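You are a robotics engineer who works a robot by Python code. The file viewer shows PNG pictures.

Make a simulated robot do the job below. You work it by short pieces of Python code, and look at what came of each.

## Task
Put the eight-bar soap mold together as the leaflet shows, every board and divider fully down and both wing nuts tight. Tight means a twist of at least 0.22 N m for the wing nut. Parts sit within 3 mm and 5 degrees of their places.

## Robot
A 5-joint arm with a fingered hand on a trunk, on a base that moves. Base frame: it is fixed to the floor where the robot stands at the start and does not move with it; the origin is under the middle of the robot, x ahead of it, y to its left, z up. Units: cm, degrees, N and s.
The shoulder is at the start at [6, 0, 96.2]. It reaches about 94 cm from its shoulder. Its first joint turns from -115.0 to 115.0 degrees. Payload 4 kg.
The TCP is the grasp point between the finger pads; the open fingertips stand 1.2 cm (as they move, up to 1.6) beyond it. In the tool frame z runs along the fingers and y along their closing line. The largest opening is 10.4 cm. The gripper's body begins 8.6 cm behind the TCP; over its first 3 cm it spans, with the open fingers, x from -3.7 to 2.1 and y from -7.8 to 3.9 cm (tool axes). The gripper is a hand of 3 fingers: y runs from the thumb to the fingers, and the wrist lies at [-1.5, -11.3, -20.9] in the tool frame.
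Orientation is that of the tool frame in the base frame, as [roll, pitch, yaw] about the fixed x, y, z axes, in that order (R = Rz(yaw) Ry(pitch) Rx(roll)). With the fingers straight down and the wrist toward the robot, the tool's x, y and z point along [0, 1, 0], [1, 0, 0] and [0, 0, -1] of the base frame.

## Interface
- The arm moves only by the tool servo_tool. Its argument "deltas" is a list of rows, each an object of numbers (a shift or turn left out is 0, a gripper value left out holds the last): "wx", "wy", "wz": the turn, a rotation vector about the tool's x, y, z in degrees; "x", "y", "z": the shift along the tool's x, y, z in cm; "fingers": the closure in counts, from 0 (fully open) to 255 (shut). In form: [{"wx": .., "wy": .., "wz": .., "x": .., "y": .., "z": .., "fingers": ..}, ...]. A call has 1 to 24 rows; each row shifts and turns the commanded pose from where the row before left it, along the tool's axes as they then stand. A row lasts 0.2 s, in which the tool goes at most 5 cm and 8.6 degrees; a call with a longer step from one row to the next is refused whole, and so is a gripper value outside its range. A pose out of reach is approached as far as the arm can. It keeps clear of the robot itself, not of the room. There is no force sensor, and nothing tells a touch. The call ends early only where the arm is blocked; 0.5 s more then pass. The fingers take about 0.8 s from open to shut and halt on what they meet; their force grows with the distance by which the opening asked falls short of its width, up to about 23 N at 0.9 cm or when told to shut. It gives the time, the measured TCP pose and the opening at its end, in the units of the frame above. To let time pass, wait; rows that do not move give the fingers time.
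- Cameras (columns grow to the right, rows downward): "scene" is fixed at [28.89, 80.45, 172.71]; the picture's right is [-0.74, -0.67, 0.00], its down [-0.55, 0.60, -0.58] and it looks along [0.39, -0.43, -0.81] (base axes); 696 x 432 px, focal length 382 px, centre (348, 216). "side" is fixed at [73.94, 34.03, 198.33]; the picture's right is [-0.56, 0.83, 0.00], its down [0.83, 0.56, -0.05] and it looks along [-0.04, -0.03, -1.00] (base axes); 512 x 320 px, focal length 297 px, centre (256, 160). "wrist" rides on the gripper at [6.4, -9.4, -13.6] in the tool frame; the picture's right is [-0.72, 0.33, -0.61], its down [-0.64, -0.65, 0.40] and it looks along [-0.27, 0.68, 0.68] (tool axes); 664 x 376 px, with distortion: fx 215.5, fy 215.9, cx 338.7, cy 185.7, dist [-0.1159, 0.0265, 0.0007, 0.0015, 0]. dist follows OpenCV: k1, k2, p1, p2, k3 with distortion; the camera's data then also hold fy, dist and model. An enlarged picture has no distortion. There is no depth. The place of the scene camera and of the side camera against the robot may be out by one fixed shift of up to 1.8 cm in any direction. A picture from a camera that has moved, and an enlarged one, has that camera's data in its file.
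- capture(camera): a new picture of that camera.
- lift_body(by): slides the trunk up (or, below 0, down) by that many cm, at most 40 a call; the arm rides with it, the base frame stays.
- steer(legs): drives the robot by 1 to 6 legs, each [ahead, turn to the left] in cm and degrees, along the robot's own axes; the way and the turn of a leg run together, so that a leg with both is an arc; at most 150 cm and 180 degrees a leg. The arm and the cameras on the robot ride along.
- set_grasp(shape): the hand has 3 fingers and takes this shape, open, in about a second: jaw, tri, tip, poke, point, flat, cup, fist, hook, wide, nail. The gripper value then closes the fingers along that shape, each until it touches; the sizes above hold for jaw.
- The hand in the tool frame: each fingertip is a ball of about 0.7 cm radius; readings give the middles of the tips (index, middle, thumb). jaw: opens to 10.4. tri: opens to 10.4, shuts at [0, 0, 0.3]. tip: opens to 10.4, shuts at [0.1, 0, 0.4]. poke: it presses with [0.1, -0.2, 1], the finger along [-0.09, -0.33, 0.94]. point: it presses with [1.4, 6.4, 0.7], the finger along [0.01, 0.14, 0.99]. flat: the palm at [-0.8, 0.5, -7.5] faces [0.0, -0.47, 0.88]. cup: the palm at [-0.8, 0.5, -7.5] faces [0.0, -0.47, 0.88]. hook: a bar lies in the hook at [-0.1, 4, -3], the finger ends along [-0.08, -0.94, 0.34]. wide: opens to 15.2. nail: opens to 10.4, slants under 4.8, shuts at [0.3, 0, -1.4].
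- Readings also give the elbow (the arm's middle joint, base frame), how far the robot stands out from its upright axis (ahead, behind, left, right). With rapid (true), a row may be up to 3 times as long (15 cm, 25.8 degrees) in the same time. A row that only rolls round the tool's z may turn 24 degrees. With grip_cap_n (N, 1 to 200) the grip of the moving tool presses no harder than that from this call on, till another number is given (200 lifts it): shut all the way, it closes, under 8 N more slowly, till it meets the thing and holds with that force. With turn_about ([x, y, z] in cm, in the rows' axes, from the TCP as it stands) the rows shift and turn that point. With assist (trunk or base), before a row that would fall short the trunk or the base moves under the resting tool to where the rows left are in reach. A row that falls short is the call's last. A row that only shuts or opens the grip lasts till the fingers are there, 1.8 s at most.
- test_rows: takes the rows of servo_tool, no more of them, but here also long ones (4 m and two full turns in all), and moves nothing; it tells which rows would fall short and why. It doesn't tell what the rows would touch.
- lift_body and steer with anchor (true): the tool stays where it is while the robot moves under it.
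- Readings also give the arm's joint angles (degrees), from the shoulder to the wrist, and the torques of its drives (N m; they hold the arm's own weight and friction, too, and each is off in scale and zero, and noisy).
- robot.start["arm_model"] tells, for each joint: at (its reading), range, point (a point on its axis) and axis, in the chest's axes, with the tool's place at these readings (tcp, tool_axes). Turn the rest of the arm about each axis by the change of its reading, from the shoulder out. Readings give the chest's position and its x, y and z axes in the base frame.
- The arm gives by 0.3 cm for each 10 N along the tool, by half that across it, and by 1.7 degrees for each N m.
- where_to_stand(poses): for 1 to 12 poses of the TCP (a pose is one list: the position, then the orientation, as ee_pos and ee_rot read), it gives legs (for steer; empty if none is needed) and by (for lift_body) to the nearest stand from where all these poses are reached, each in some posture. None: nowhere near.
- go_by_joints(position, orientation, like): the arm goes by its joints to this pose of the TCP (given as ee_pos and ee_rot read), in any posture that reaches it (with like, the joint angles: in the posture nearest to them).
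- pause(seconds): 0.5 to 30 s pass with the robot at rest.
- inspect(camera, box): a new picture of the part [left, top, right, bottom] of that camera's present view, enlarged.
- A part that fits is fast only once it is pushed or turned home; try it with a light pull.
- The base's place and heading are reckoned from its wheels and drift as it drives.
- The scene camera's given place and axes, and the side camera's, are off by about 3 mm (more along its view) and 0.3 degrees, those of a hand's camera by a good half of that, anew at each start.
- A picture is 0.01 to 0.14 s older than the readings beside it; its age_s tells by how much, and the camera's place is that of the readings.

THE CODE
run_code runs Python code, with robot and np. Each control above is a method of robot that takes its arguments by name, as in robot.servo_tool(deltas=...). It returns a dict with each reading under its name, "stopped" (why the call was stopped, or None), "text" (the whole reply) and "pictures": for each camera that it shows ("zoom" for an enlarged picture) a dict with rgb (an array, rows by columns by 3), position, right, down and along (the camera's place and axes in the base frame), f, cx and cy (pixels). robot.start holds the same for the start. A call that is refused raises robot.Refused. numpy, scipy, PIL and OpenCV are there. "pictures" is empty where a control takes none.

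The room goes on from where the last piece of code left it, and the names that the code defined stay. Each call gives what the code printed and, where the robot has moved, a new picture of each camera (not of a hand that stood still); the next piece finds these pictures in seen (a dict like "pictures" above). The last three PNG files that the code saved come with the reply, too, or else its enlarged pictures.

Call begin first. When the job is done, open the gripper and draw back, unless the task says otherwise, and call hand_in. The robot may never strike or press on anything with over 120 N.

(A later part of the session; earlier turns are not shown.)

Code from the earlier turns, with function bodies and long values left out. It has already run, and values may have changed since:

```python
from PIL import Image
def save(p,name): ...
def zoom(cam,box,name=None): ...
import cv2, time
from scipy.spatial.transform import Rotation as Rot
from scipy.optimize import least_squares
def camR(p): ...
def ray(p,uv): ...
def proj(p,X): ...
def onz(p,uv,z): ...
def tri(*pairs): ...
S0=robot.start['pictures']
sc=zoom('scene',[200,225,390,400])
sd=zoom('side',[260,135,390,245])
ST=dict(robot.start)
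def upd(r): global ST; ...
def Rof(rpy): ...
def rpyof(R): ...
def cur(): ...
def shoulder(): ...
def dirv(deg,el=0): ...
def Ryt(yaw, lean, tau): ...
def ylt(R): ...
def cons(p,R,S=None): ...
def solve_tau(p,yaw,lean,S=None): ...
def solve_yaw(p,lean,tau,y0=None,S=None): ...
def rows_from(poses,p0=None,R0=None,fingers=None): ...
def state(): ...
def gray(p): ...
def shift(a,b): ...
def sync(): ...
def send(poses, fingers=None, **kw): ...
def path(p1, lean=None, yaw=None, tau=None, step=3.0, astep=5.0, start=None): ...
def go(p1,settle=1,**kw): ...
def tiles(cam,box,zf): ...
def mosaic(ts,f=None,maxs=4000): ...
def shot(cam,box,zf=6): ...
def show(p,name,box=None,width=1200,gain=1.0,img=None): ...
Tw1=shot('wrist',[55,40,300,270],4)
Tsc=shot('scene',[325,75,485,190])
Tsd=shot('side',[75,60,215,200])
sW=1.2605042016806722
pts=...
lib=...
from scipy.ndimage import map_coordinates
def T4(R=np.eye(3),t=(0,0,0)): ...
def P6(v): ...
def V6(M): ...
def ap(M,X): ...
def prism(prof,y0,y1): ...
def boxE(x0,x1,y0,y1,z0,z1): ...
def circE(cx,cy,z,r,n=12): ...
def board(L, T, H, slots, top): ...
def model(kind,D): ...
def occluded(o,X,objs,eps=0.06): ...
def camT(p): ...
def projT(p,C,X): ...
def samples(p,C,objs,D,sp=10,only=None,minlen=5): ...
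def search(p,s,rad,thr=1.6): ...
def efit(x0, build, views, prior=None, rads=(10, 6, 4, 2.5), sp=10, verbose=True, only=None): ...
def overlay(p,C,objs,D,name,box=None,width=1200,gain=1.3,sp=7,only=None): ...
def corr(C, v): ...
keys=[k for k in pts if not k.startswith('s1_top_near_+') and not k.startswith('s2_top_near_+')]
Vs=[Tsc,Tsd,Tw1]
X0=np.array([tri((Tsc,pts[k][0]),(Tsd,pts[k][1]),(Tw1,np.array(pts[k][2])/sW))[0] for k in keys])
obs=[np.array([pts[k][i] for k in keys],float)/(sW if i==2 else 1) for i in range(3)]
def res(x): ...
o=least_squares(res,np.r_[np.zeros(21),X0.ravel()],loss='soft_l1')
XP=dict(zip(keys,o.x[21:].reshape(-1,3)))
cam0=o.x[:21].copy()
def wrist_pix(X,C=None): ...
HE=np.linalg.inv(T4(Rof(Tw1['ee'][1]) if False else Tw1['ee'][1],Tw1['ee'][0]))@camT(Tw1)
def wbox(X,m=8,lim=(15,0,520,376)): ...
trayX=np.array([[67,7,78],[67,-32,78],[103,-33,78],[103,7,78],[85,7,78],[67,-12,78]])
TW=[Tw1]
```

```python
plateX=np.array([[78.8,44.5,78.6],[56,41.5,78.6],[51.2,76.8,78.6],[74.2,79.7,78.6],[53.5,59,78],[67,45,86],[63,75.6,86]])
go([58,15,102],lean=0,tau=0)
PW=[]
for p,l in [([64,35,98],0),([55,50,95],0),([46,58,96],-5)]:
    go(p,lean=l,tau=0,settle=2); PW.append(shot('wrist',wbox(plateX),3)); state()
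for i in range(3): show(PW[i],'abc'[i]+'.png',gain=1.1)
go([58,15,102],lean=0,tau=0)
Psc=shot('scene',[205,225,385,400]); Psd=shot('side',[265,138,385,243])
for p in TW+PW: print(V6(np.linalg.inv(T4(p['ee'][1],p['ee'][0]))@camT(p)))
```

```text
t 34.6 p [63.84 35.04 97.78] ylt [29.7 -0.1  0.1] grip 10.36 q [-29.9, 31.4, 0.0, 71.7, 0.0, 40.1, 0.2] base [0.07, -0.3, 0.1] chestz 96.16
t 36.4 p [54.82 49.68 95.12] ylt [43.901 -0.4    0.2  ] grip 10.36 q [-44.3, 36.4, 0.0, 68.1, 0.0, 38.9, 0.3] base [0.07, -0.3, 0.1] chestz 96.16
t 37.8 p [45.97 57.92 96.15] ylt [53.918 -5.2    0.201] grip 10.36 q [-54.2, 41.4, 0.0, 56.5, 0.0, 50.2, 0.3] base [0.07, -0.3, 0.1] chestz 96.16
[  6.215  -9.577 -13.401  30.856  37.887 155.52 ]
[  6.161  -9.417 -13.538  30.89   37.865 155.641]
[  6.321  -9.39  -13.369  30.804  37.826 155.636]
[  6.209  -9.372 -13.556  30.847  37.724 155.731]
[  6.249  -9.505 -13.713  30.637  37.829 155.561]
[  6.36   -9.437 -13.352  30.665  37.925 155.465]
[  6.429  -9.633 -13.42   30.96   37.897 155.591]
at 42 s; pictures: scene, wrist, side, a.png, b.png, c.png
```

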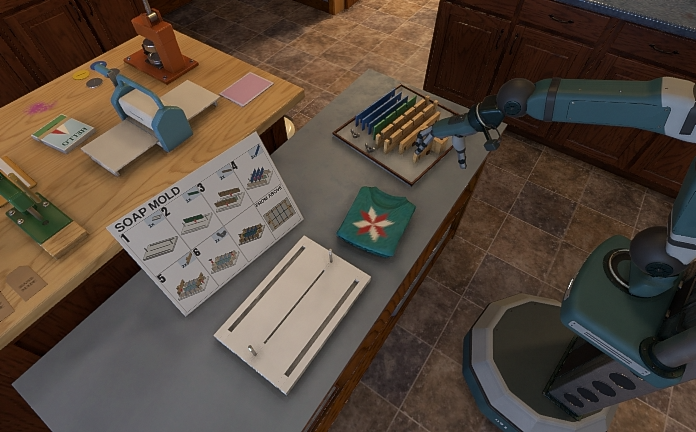

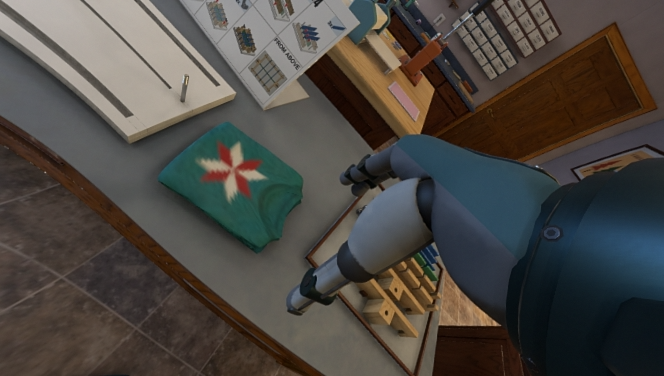

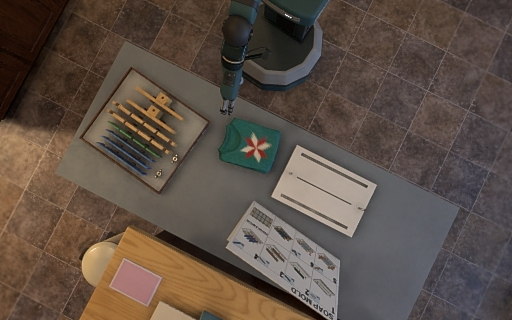

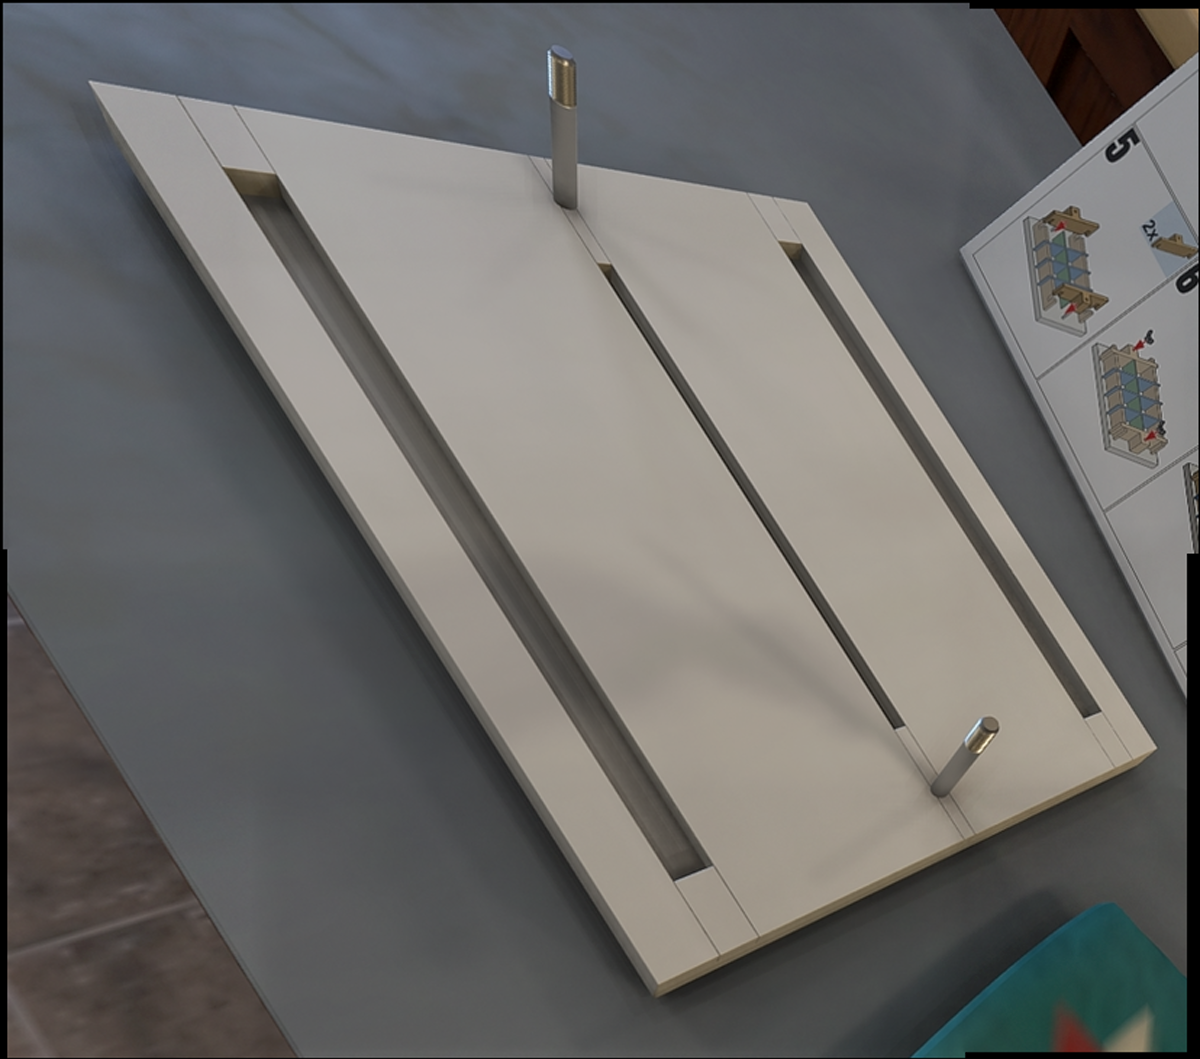

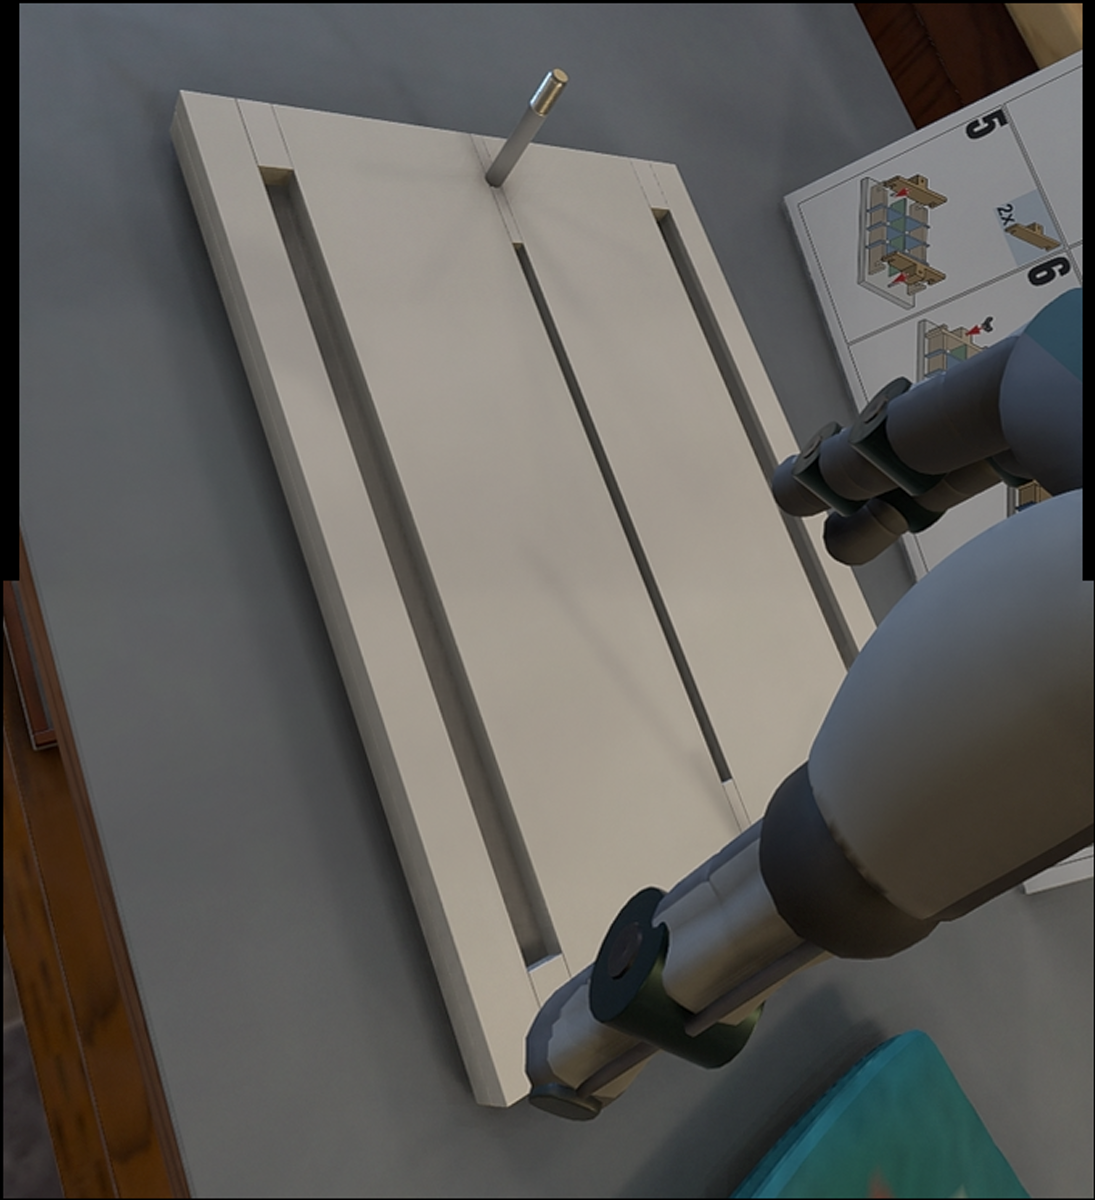

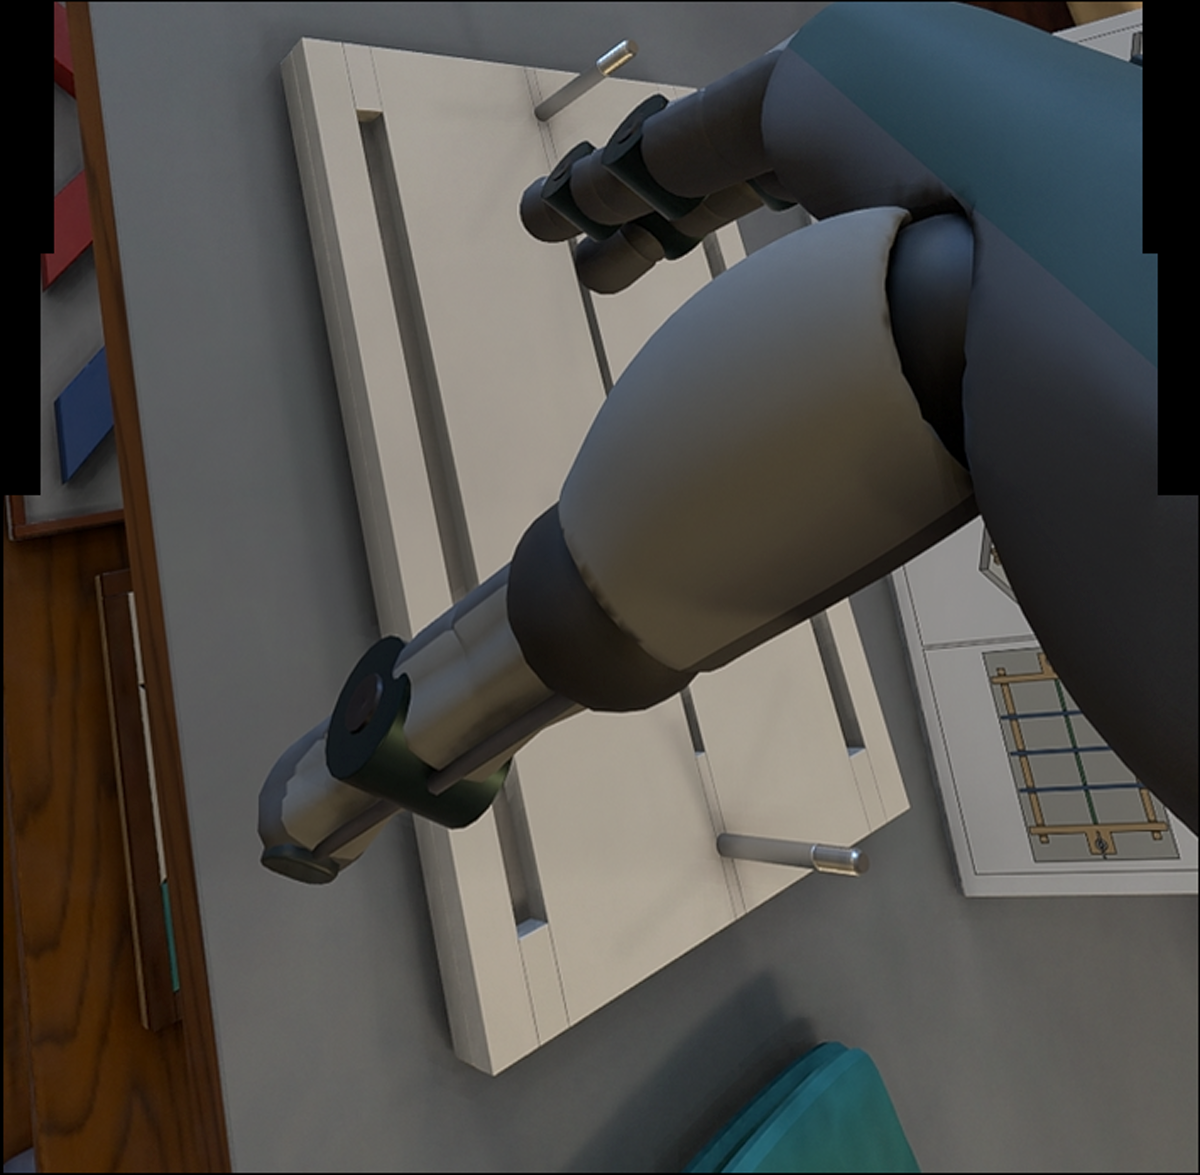

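```python
Kw=np.array([[215.5,0,338.7],[0,215.9,185.7],[0,0,1]]);Dw=np.array([-0.1159,0.0265,0.0007,0.0015,0])
def maskpoly(p,poly):
    poly=np.array(poly,float);P=np.concatenate([np.linspace(poly[i],poly[(i+1)%len(poly)],6,endpoint=False) for i in range(len(poly))])
    u=cv2.undistortPointsIter(P[:,None],Kw,Dw,None,None,(3,100,1e-8))[:,0]*p['f']+[p['cx'],p['cy']]
    m=np.zeros(p['valid'].shape,np.uint8);cv2.fillPoly(m,[np.round(u).astype(np.int32)],1)
    p['valid']=p['valid']&(m==0);p.pop('v2',None)
OPENH=[(338,172),(345,163),(395,143),(405,132),(470,146),(560,178),(620,160),(620,376),(525,376),(505,335),(465,300),(432,248),(375,278),(340,297),(300,318),(284,308),(288,290),(335,252),(355,215),(385,192),(355,198),(338,183)]
for p in TW+PW: maskpoly(p,OPENH)
D=dict(gL=24.0,gT=0.4,gH=5.6,P=6.1,gw=0.6,gd=2.2,gc=0.25,sL=28.8,sT=1.0,sH=5.6,E=12.6,sew=1.3,sed=2.2,sc=0.25,sw=0.6,sd=2.2,
 bL=22.1,bT=0.4,bH=4.6,G=8.6,bw=1.3,bw0=0.6,bd=2.4,bc=0.0,eL=22.1,eT=1.0,eH=4.6,ew=1.3,ed=2.2,ec=0.0,kw=4.0,kd=3.4,hy=2.55,hr=0.5,
 ta=39.6,tb=36.1,tw=0.7,th=1.0,pL=35.6,pW=23.1,pH=1.8,qL=29.2,qw=1.3,rL=24.4,rw=0.6,qd=1.0)
zt=77.2
OB={'e1':('end',[73.1,-12.55,zt,0,0,89.4]),'e2':('end',[79.25,-12.65,zt,0,0,89.4]),'s1':('side',[82.95,-12.85,zt,0,0,89.3]),'s2':('side',[86.8,-12.85,zt,0,0,89.3]),
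'g':('green',[90.43,-12.77,zt,0,0,89.3]),'b1':('blue',[93.48,-12.8,zt,0,0,89.3]),'b2':('blue',[96.55,-12.86,zt,0,0,89.3]),'b3':('blue',[99.63,-12.9,zt,0,0,89.3]),
'tray':('tray',[85.3,-12.7,76.8,0,0,89.3])}
Csc=corr(camT(Tsc),cam0[3:9]+np.r_[cam0[:3],0,0,0]);Csd=corr(camT(Tsd),cam0[9:15]+np.r_[cam0[:3],0,0,0]);Cw=corr(camT(Tw1),cam0[15:21])
def triC(*a):
    return tri(*[(dict(p,position=C[:3,3],right=C[:3,0],down=C[:3,1],along=C[:3,2]),uv) for p,C,uv in a])
cs=np.array([triC((sc,Csc,a),(sd,Csd,b))[0] for a,b in [((371,26),(100,180)),((536,127),(174,29)),((327,419),(407,145)),((147,273),(334,297))]]);print(cs,cs.mean(0))
OB['plate']=('plate',[*cs.mean(0),0,0,97.6])
objs={k:(a,P6(np.array(b,float))) for k,(a,b) in OB.items()}
overlay(Tw1,Cw,objs,D,'a.png');overlay(Tsc,Csc,objs,D,'b.png');overlay(PW[0],camT(PW[0]),objs,D,'c.png',gain=1)
```

```text
[[78.769 44.684 78.689]
 [55.93  41.627 78.813]
 [51.152 76.864 78.776]
 [74.055 79.817 79.017]] [64.977 60.748 78.824]
at 42 s; pictures: a.png, b.png, c.png
```

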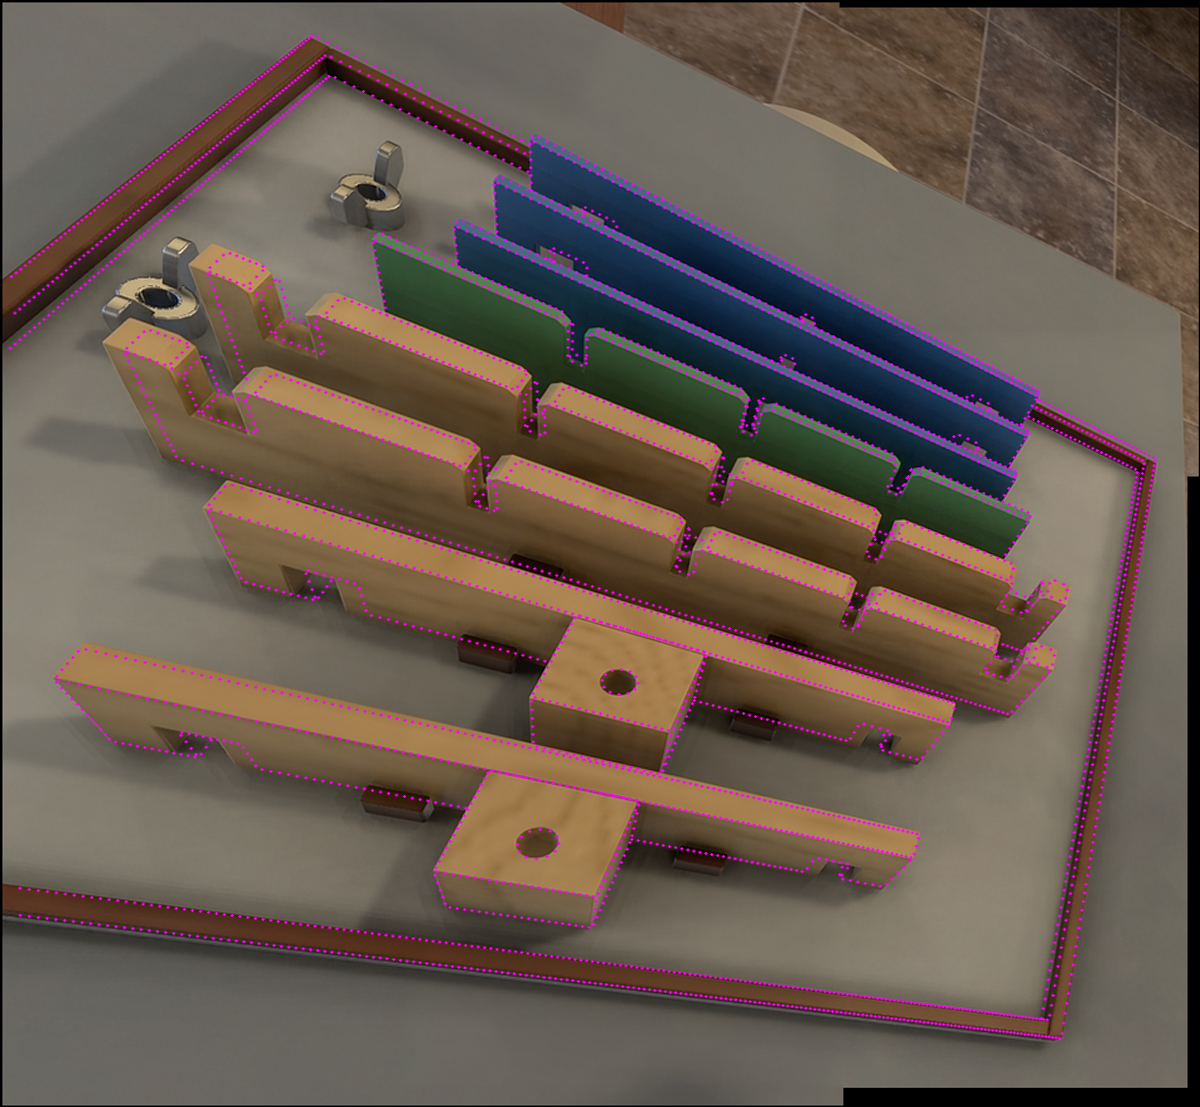

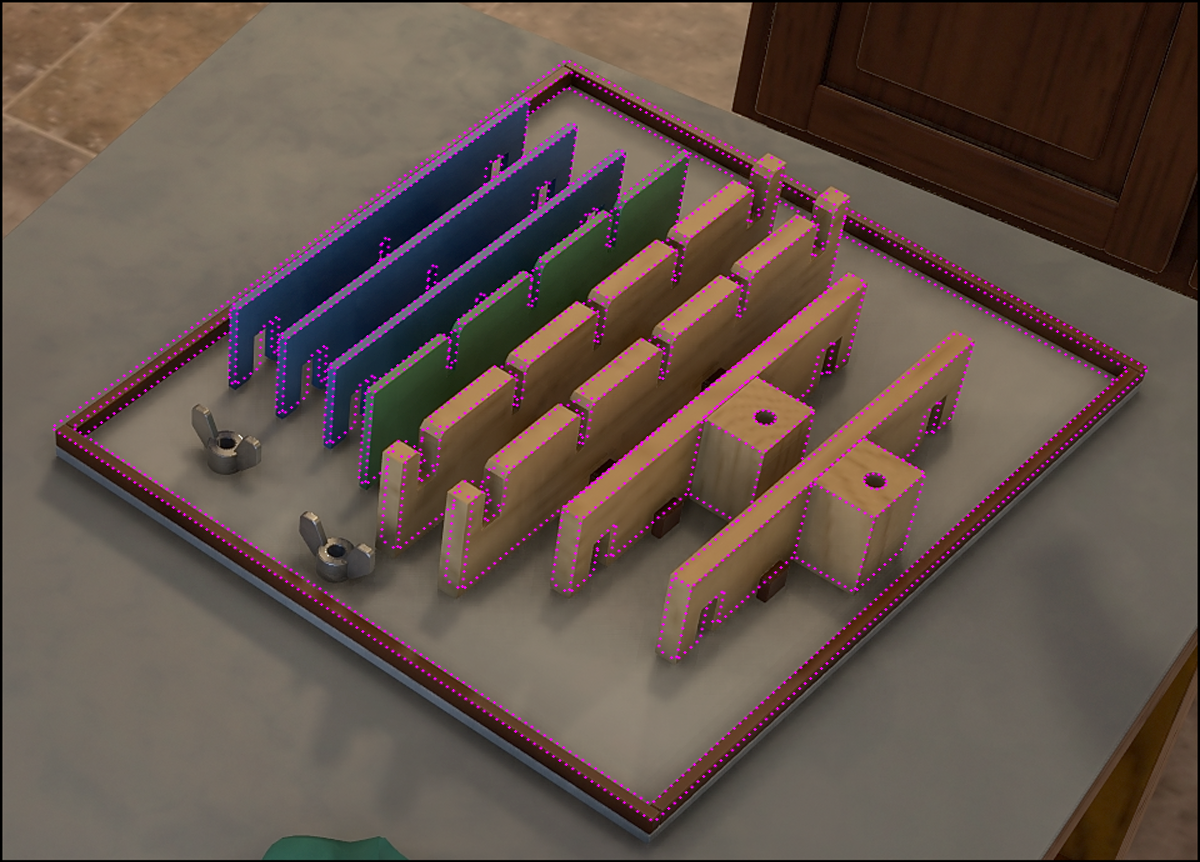

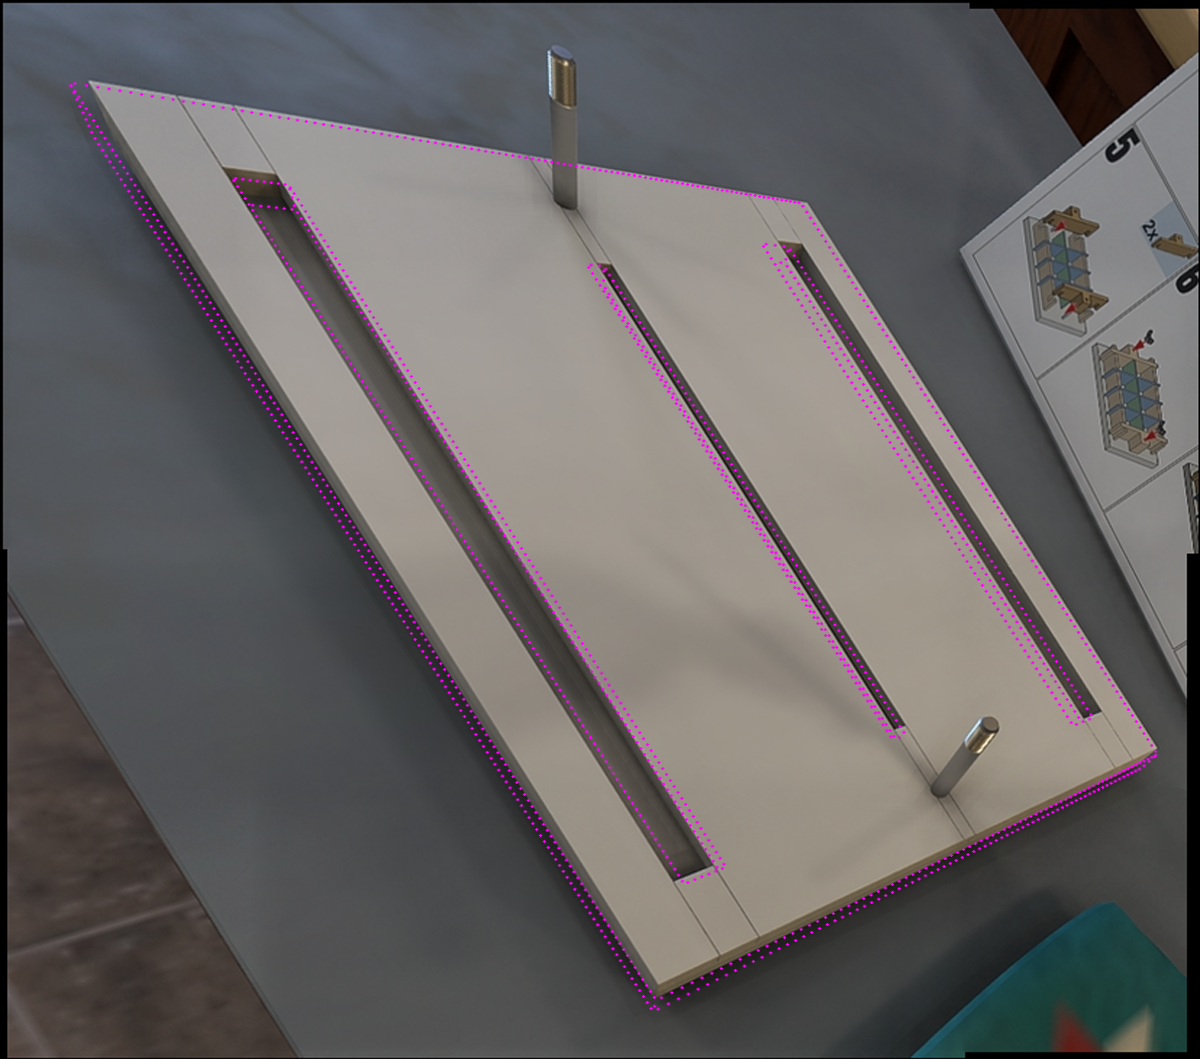

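```python
D.update(G=8.9,sT=1.2,sew=1.25,sL=29.0,E=12.7,sH=5.7,bd=2.2,ed=2.2,ew=1.45,bw=1.45,qw=1.4,th=0.9)
OB['plate'][1][2]=78.9
objs={k:(a,P6(np.array(b,float))) for k,(a,b) in OB.items()}
WV=TW+PW
def fitcam(p,C,objs,D,rads=(14,10,6,4),only=None,ps=(1,1.)):
    x,inf=efit(np.zeros(6),lambda x:([corr(C,x)],objs,D),[p],lambda x:x/np.repeat(ps,3),rads=rads,only=only);return corr(C,x),x
Cws=[]
for p in WV:
    C,x=fitcam(p,camT(p),objs,D);Cws.append(C);print(x)
dk=[k for k in D if k not in('bc','ec')];ok_=list(OB)
views=[Tsc,Tsd,Psc,Psd]+WV
HE0=np.mean([np.linalg.inv(T4(p['ee'][1],p['ee'][0]))@camT(p) for p in WV],0);U,_,Vt=np.linalg.svd(HE0[:3,:3]);HE0[:3,:3]=U@Vt;print(V6(HE0))
def unpack(x):
    i=0;sh=x[0:3];a=x[3:9];b=x[9:15];he=x[15:21];i=21
    w=x[i:i+6*len(WV)].reshape(-1,6);i+=6*len(WV)
    o=x[i:i+6*len(ok_)].reshape(-1,6);i+=6*len(ok_)
    return sh,a,b,he,w,o,dict(D,**dict(zip(dk,x[i:])))
def build(x):
    sh,a,b,he,w,o,d=unpack(x);s=np.r_[sh,0,0,0]
    A=corr(camT(Tsc),a+s);B=corr(camT(Tsd),b+s)
    return [A,B,A,B]+[corr(C,v) for C,v in zip(Cws,w)],{k:(OB[k][0],P6(v)) for k,v in zip(ok_,o)},d
def dT(A,B): return np.r_[B[:3,3]-A[:3,3],Rot.from_matrix(B[:3,:3]@A[:3,:3].T).as_rotvec(degrees=True)]
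def prior(x):
    sh,a,b,he,w,o,d=unpack(x);R=[sh/1.0,a/.3,b/.3,he/.17]
    H=corr(HE0,he)
    for p,C,v in zip(WV,Cws,w):
        Tt=corr(C,v)@np.linalg.inv(H)
        R.append(dT(T4(p['ee'][1],p['ee'][0]),Tt)/np.repeat([0.15,0.2],3))
        R.append(dT(T4(p['cmd'][1],p['cmd'][0]),Tt)/np.repeat([0.25,0.3],3))
    R.append(o[:,3:5].ravel()/0.3);R.append(o[-2:,3:5].ravel()/0.01);R.append((o[:8,2]-o[8,2]-0.1)/np.r_[[1.0]*8]);R.append((o[1:8,2]-o[0,2])/0.01)
    R.append(np.array([d[k]-D[k] for k in dk])/0.3)
    return np.concatenate(R)
x0=np.r_[cam0[:15],np.zeros(6),np.zeros(6*len(WV)),np.array([OB[k][1] for k in ok_],float).ravel(),[D[k] for k in dk]]
t=time.time();xj,inf=efit(x0,build,views,prior,rads=(7,5,3,2.5),sp=10);print(time.time()-t)
sh,a,b,he,w,o,D1=unpack(xj);print(sh,a,b,he);print(o);print({k:round(float(v),3) for k,v in D1.items()})
Cs,objs1,_=build(xj)
overlay(views[5],Cs[5],objs1,D1,'a.png');overlay(views[0],Cs[0],objs1,D1,'b.png');overlay(views[8],Cs[8],objs1,D1,'c.png',gain=1)
print(inf['per'])
```

```text
n 2019 med 0.911 in1px 0.56
[-0.12   0.185 -0.106 -0.185 -0.179 -0.325]
n 2038 med 0.885 in1px 0.56
[-0.146  0.18   0.139 -0.402 -0.096 -0.266]
n 1077 med 0.569 in1px 0.69
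[ 0.045 -0.189 -0.165 -0.001 -0.109 -0.053]
n 925 med 0.691 in1px 0.66
[-0.287 -0.259  0.059 -0.01  -0.048  0.   ]
n 674 med 0.619 in1px 0.62
[ 0.064 -0.657 -0.054  0.375  0.234  0.404]
n 487 med 0.778 in1px 0.57
[ 0.087 -0.634  0.198  0.417  0.411  0.43 ]
n 305 med 0.747 in1px 0.56
[ 0.123 -0.715  0.479  0.041  0.427  0.155]
[  6.278  -9.476 -13.478  30.809  37.85  155.592]
n 12340 med 0.116 in1px 0.95
16.481532335281372
[ 0.726  0.759 -0.775] [ 0.032 -0.111  0.132 -0.096  0.191 -0.092] [ 0.033  0.179 -0.202 -0.049 -0.044  0.053] [ 0.122 -0.117 -0.026  0.07   0.023  0.156]
[[ 73.22  -12.276  76.841   0.038   0.026  89.187]
 [ 79.297 -12.359  76.842   0.054  -0.003  89.198]
 [ 83.082 -12.416  76.839   0.066   0.015  89.188]
 [ 86.877 -12.466  76.841   0.004  -0.002  89.214]
 [ 90.478 -12.522  76.841  -0.015   0.002  89.207]
 [ 93.566 -12.565  76.841  -0.045  -0.015  89.222]
 [ 96.658 -12.608  76.842  -0.045  -0.025  89.234]
 [ 99.739 -12.643  76.84   -0.014  -0.026  89.226]
 [ 85.301 -12.457  76.85   -0.001  -0.     89.221]
 [ 65.225  61.165  78.682   0.      0.     97.27 ]]
{'gL': 24.065, 'gT': 0.486, 'gH': 5.917, 'P': 6.185, 'gw': 0.578, 'gd': 2.517, 'gc': 0.305, 'sL': 29.356, 'sT': 1.181, 'sH': 5.927, 'E': 12.717, 'sew': 1.3, 'sed': 2.515, 'sc': 0.296, 'sw': 0.582, 'sd': 2.484, 'bL': 22.175, 'bT': 0.476, 'bH': 4.932, 'G': 9.127, 'bw': 1.394, 'bw0': 0.659, 'bd': 2.552, 'bc': 0.0, 'eL': 22.164, 'eT': 1.156, 'eH': 4.941, 'ew': 1.307, 'ed': 2.495, 'ec': 0.0, 'kw': 3.974, 'kd': 3.398, 'hy': 2.593, 'hr': 0.506, 'ta': 39.832, 'tb': 35.832, 'tw': 0.639, 'th': 0.919, 'pL': 35.509, 'pW': 23.128, 'pH': 2.112, 'qL': 29.47, 'qw': 1.257, 'rL': 24.206, 'rw': 0.551, 'qd': 0.909}
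{(0, 'e1'): (154, 0.12), (0, 'e2'): (142, 0.1), (0, 's1'): (139, 0.12), (0, 's2'): (131, 0.12), (0, 'g'): (101, 0.13), (0, 'b1'): (86, 0.06), (0, 'b2'): (95, 0.06), (0, 'b3'): (95, 0.22), (0, 'tray'): (437, 0.28), (1, 'e1'): (135, 0.15), (1, 'e2'): (137, 0.16), (1, 's1'): (150, 0.11), (1, 's2'): (153, 0.11), (1, 'g'): (129, 0.11), (1, 'b1'): (114, 0.13), (1, 'b2'): (114, 0.21), (1, 'b3'): (114, 0.21), (1, 'tray'): (597, 0.14), (2, 'plate'): (999, 0.05), (3, 'plate'): (591, 0.12), (4, 'e1'): (279, 0.13), (4, 'e2'): (246, 0.15), (4, 's1'): (284, 0.18), (4, 's2'): (207, 0.15), (4, 'g'): (144, 0.14), (4, 'b1'): (108, 0.11), (4, 'b2'): (110, 0.13), (4, 'b3'): (103, 0.05), (4, 'tray'): (561, 0.15), (5, 'e1'): (305, 0.19), (5, 'e2'): (265, 0.15), (5, 's1'): (295, 0.14), (5, 's2'): (206, 0.12), (5, 'g'): (141, 0.12), (5, 'b1'): (104, 0.11), (5, 'b2'): (101, 0.16), (5, 'b3'): (93, 0.06), (5, 'tray'): (606, 0.17), (6, 'e1'): (177, 0.12), (6, 'e2'): (143, 0.17), (6, 's1'): (110, 0.13), (6, 's2'): (104, 0.18), (6, 'g'): (82, 0.17), (6, 'b1'): (62, 0.11), (6, 'b2'): (61, 0.14), (6, 'b3'): (58, 0.05), (6, 'tray'): (311, 0.12), (7, 'e1'): (126, 0.18), (7, 'e2'): (124, 0.14), (7, 's1'): (122, 0.15), (7, 's2'): (74, 0.12), (7, 'g'): (53, 0.12), (7, 'b1'): (44, 0.1), (7, 'b2'): (56, 0.13), (7, 'b3'): (56, 0.04), (7, 'tray'): (296, 0.2), (8, 'plate'): (723, 0.06), (9, 'plate'): (482, 0.05), (10, 'plate'): (305, 0.05)}
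at 42 s; pictures: a.png, b.png, c.png
```

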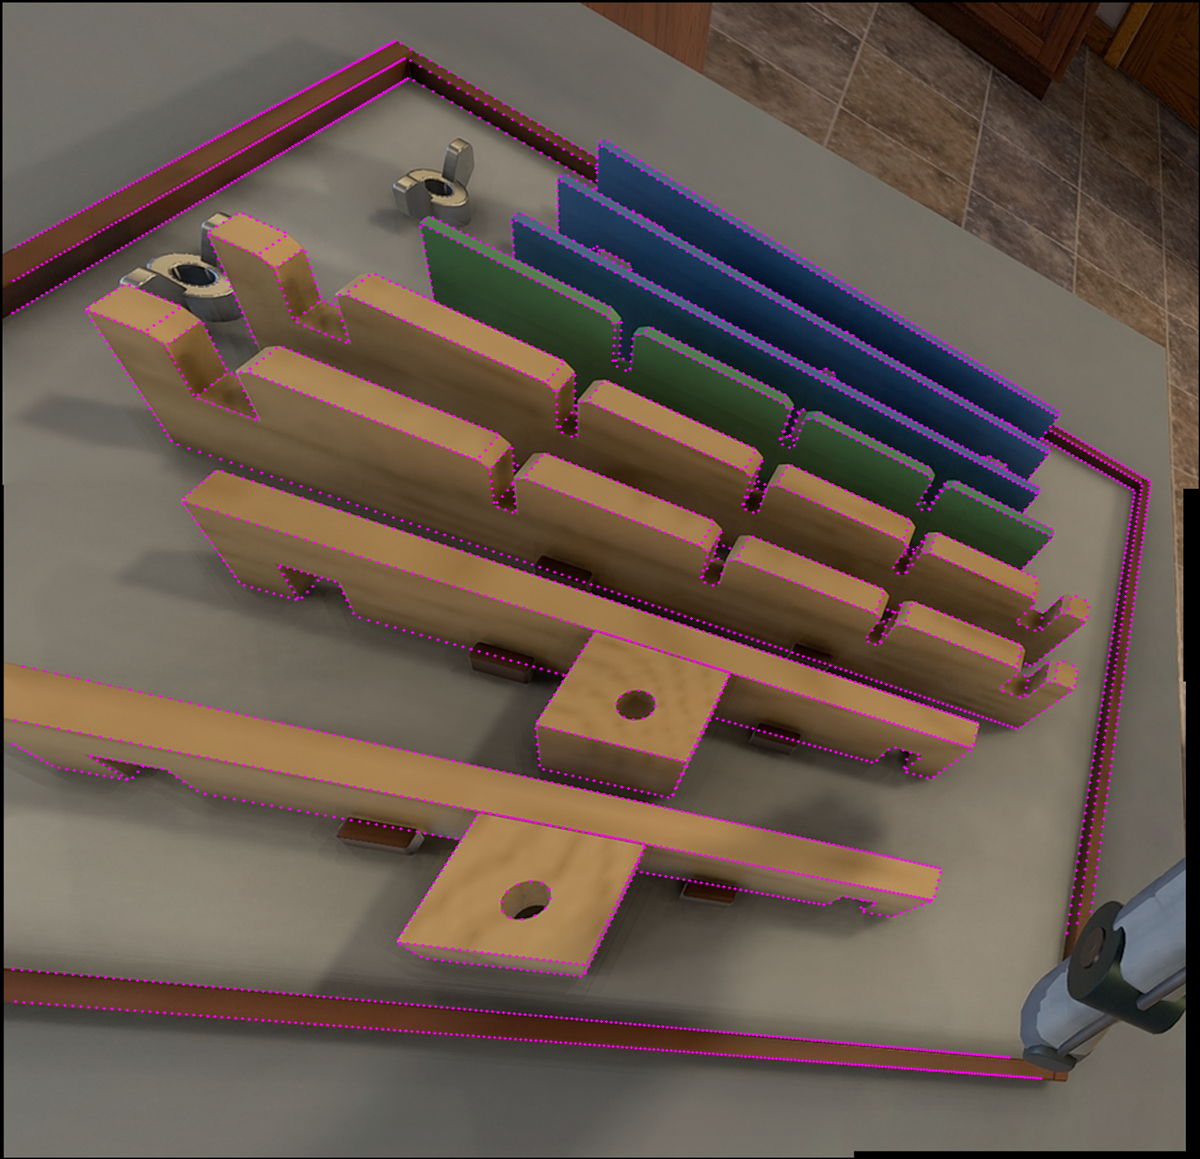

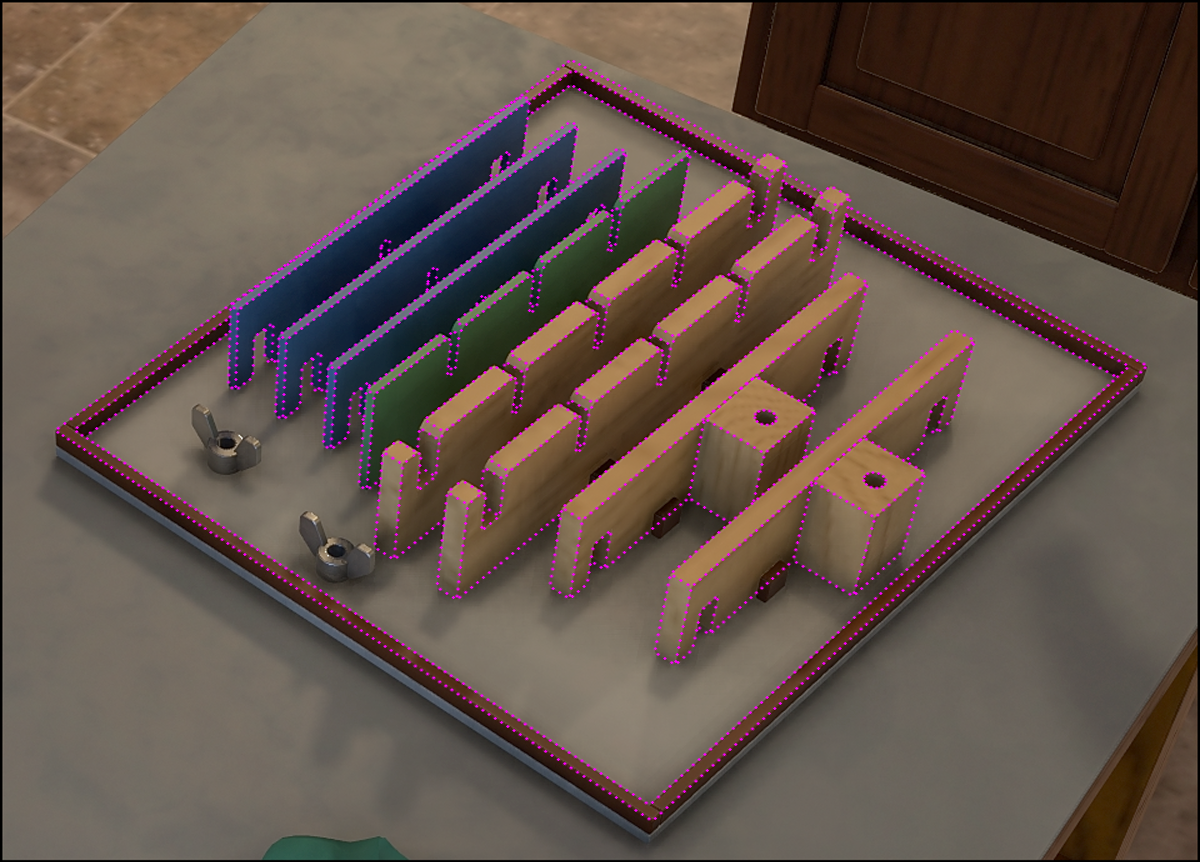

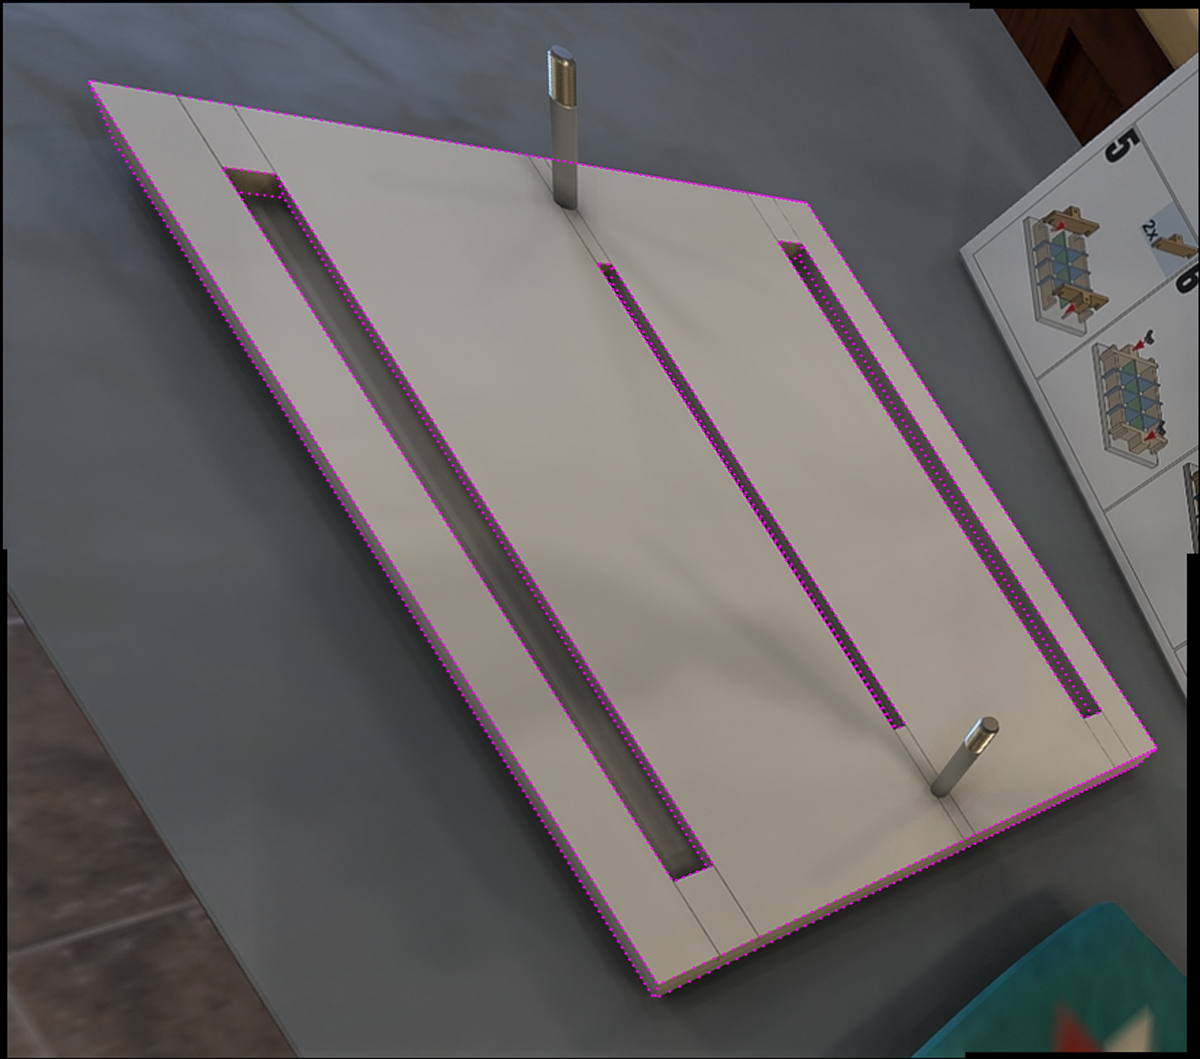

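```python
D=D1; objs=objs1; CSC,CSD=Cs[0],Cs[1]; HE=corr(HE0,he)
import pickle
pickle.dump((D,objs,CSC,CSD,HE),open('cal.pkl','wb'))
print('cabinet',onz(S0['scene'],(425,92),0),onz(S0['scene'],(560,150),0),onz(S0['side'],(0,120),0),onz(S0['side'],(68,2),0))
def grip(v,**kw):
    r=upd(robot.servo_tool(deltas=[dict(fingers=v)],**kw)); print(v,'w',ST['grip_width'],ST['fingertips']); return r
for v in [100,150,180,200,220,240,255,190]: grip(v)
u=projT(S0['scene'],CSC,cur()[0][None])[0]
zoom('scene',[u[0]-30,u[1]-50,u[0]+86,u[1]+22],'a.png')
zoom('wrist',[250,130,470,290],'b.png')
```

```text
cabinet [ 144.766 -130.535    0.   ] [  46.828 -139.694    0.   ] [ 140.306 -128.919    0.   ] [  48.523 -138.53     0.   ]
100 w 6.03 [[0.67, 3.78, 0.36], [-1.08, 3.81, 0.43], [-0.02, -3.49, 0.23]]
150 w 4.49 [[0.62, 2.84, 0.33], [-1.11, 2.77, 0.41], [-0.08, -3.07, 0.22]]
180 w 3.13 [[0.65, 2.21, 0.37], [-1.12, 2.21, 0.43], [-0.03, -2.26, 0.25]]
200 w 2.27 [[0.62, 1.58, 0.37], [-1.16, 1.79, 0.29], [0.04, -1.61, 0.27]]
220 w 1.47 [[0.61, 1.24, 0.26], [-1.16, 1.38, 0.37], [-0.02, -1.2, 0.22]]
240 w 0.65 [[0.5, 0.92, 0.42], [-1.16, 1.15, 0.39], [0.0, -1.01, 0.4]]
255 w 0.0 [[0.71, 0.52, 0.34], [-1.07, 0.16, 0.26], [-0.01, -0.19, 0.13]]
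190 w 2.75 [[0.57, 2.04, 0.36], [-1.08, 2.0, 0.36], [0.04, -2.13, 0.3]]
at 51 s; pictures: scene, wrist, side, a.png, b.png
```

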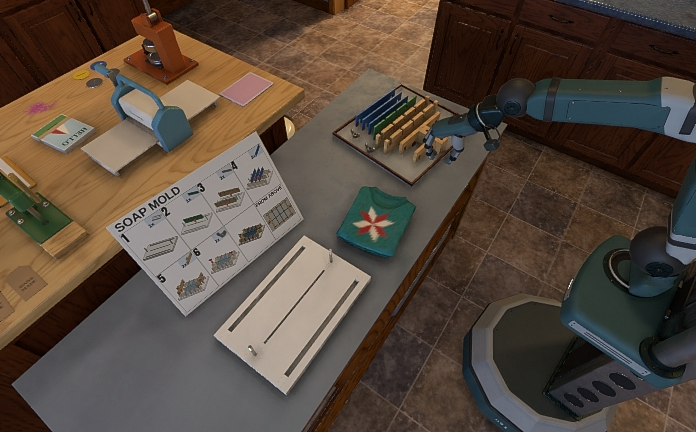

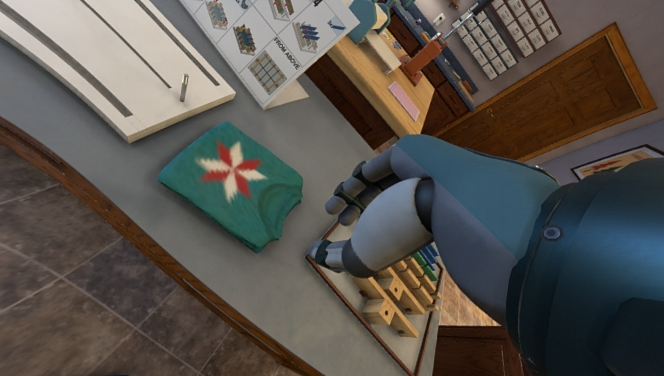

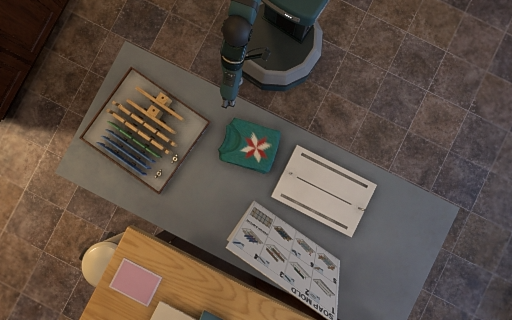

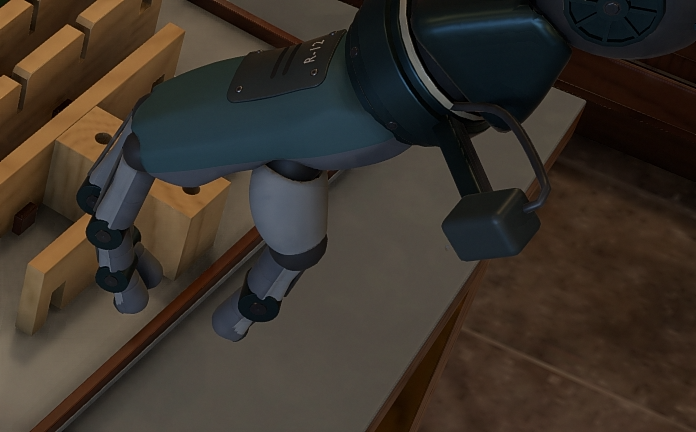

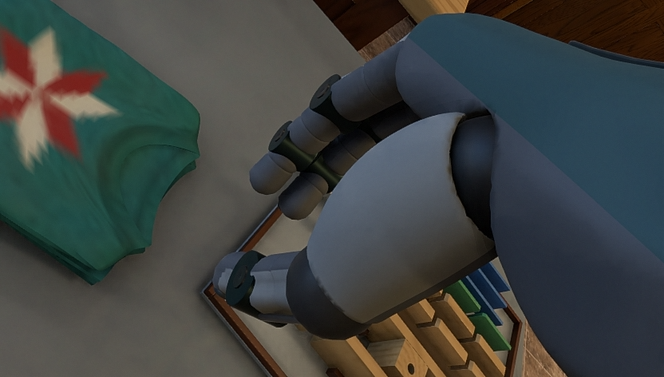

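```python
grip(222)
pa=zoom('scene',[u[0]-30,u[1]-50,u[0]+86,u[1]+22]);pb=zoom('wrist',[290,155,420,285])
print(show(pa,'a.png',box=[40,100,400,400],gain=1.6),show(pb,'b.png',gain=1.6))
```

```text
222 w 1.11 [[0.62, 1.44, 0.41], [-1.06, 1.46, 0.37], [0.03, -1.5, 0.31]]
3.3333333333333335 1.8072289156626506
at 53 s; pictures: scene, wrist, side, a.png, b.png
```

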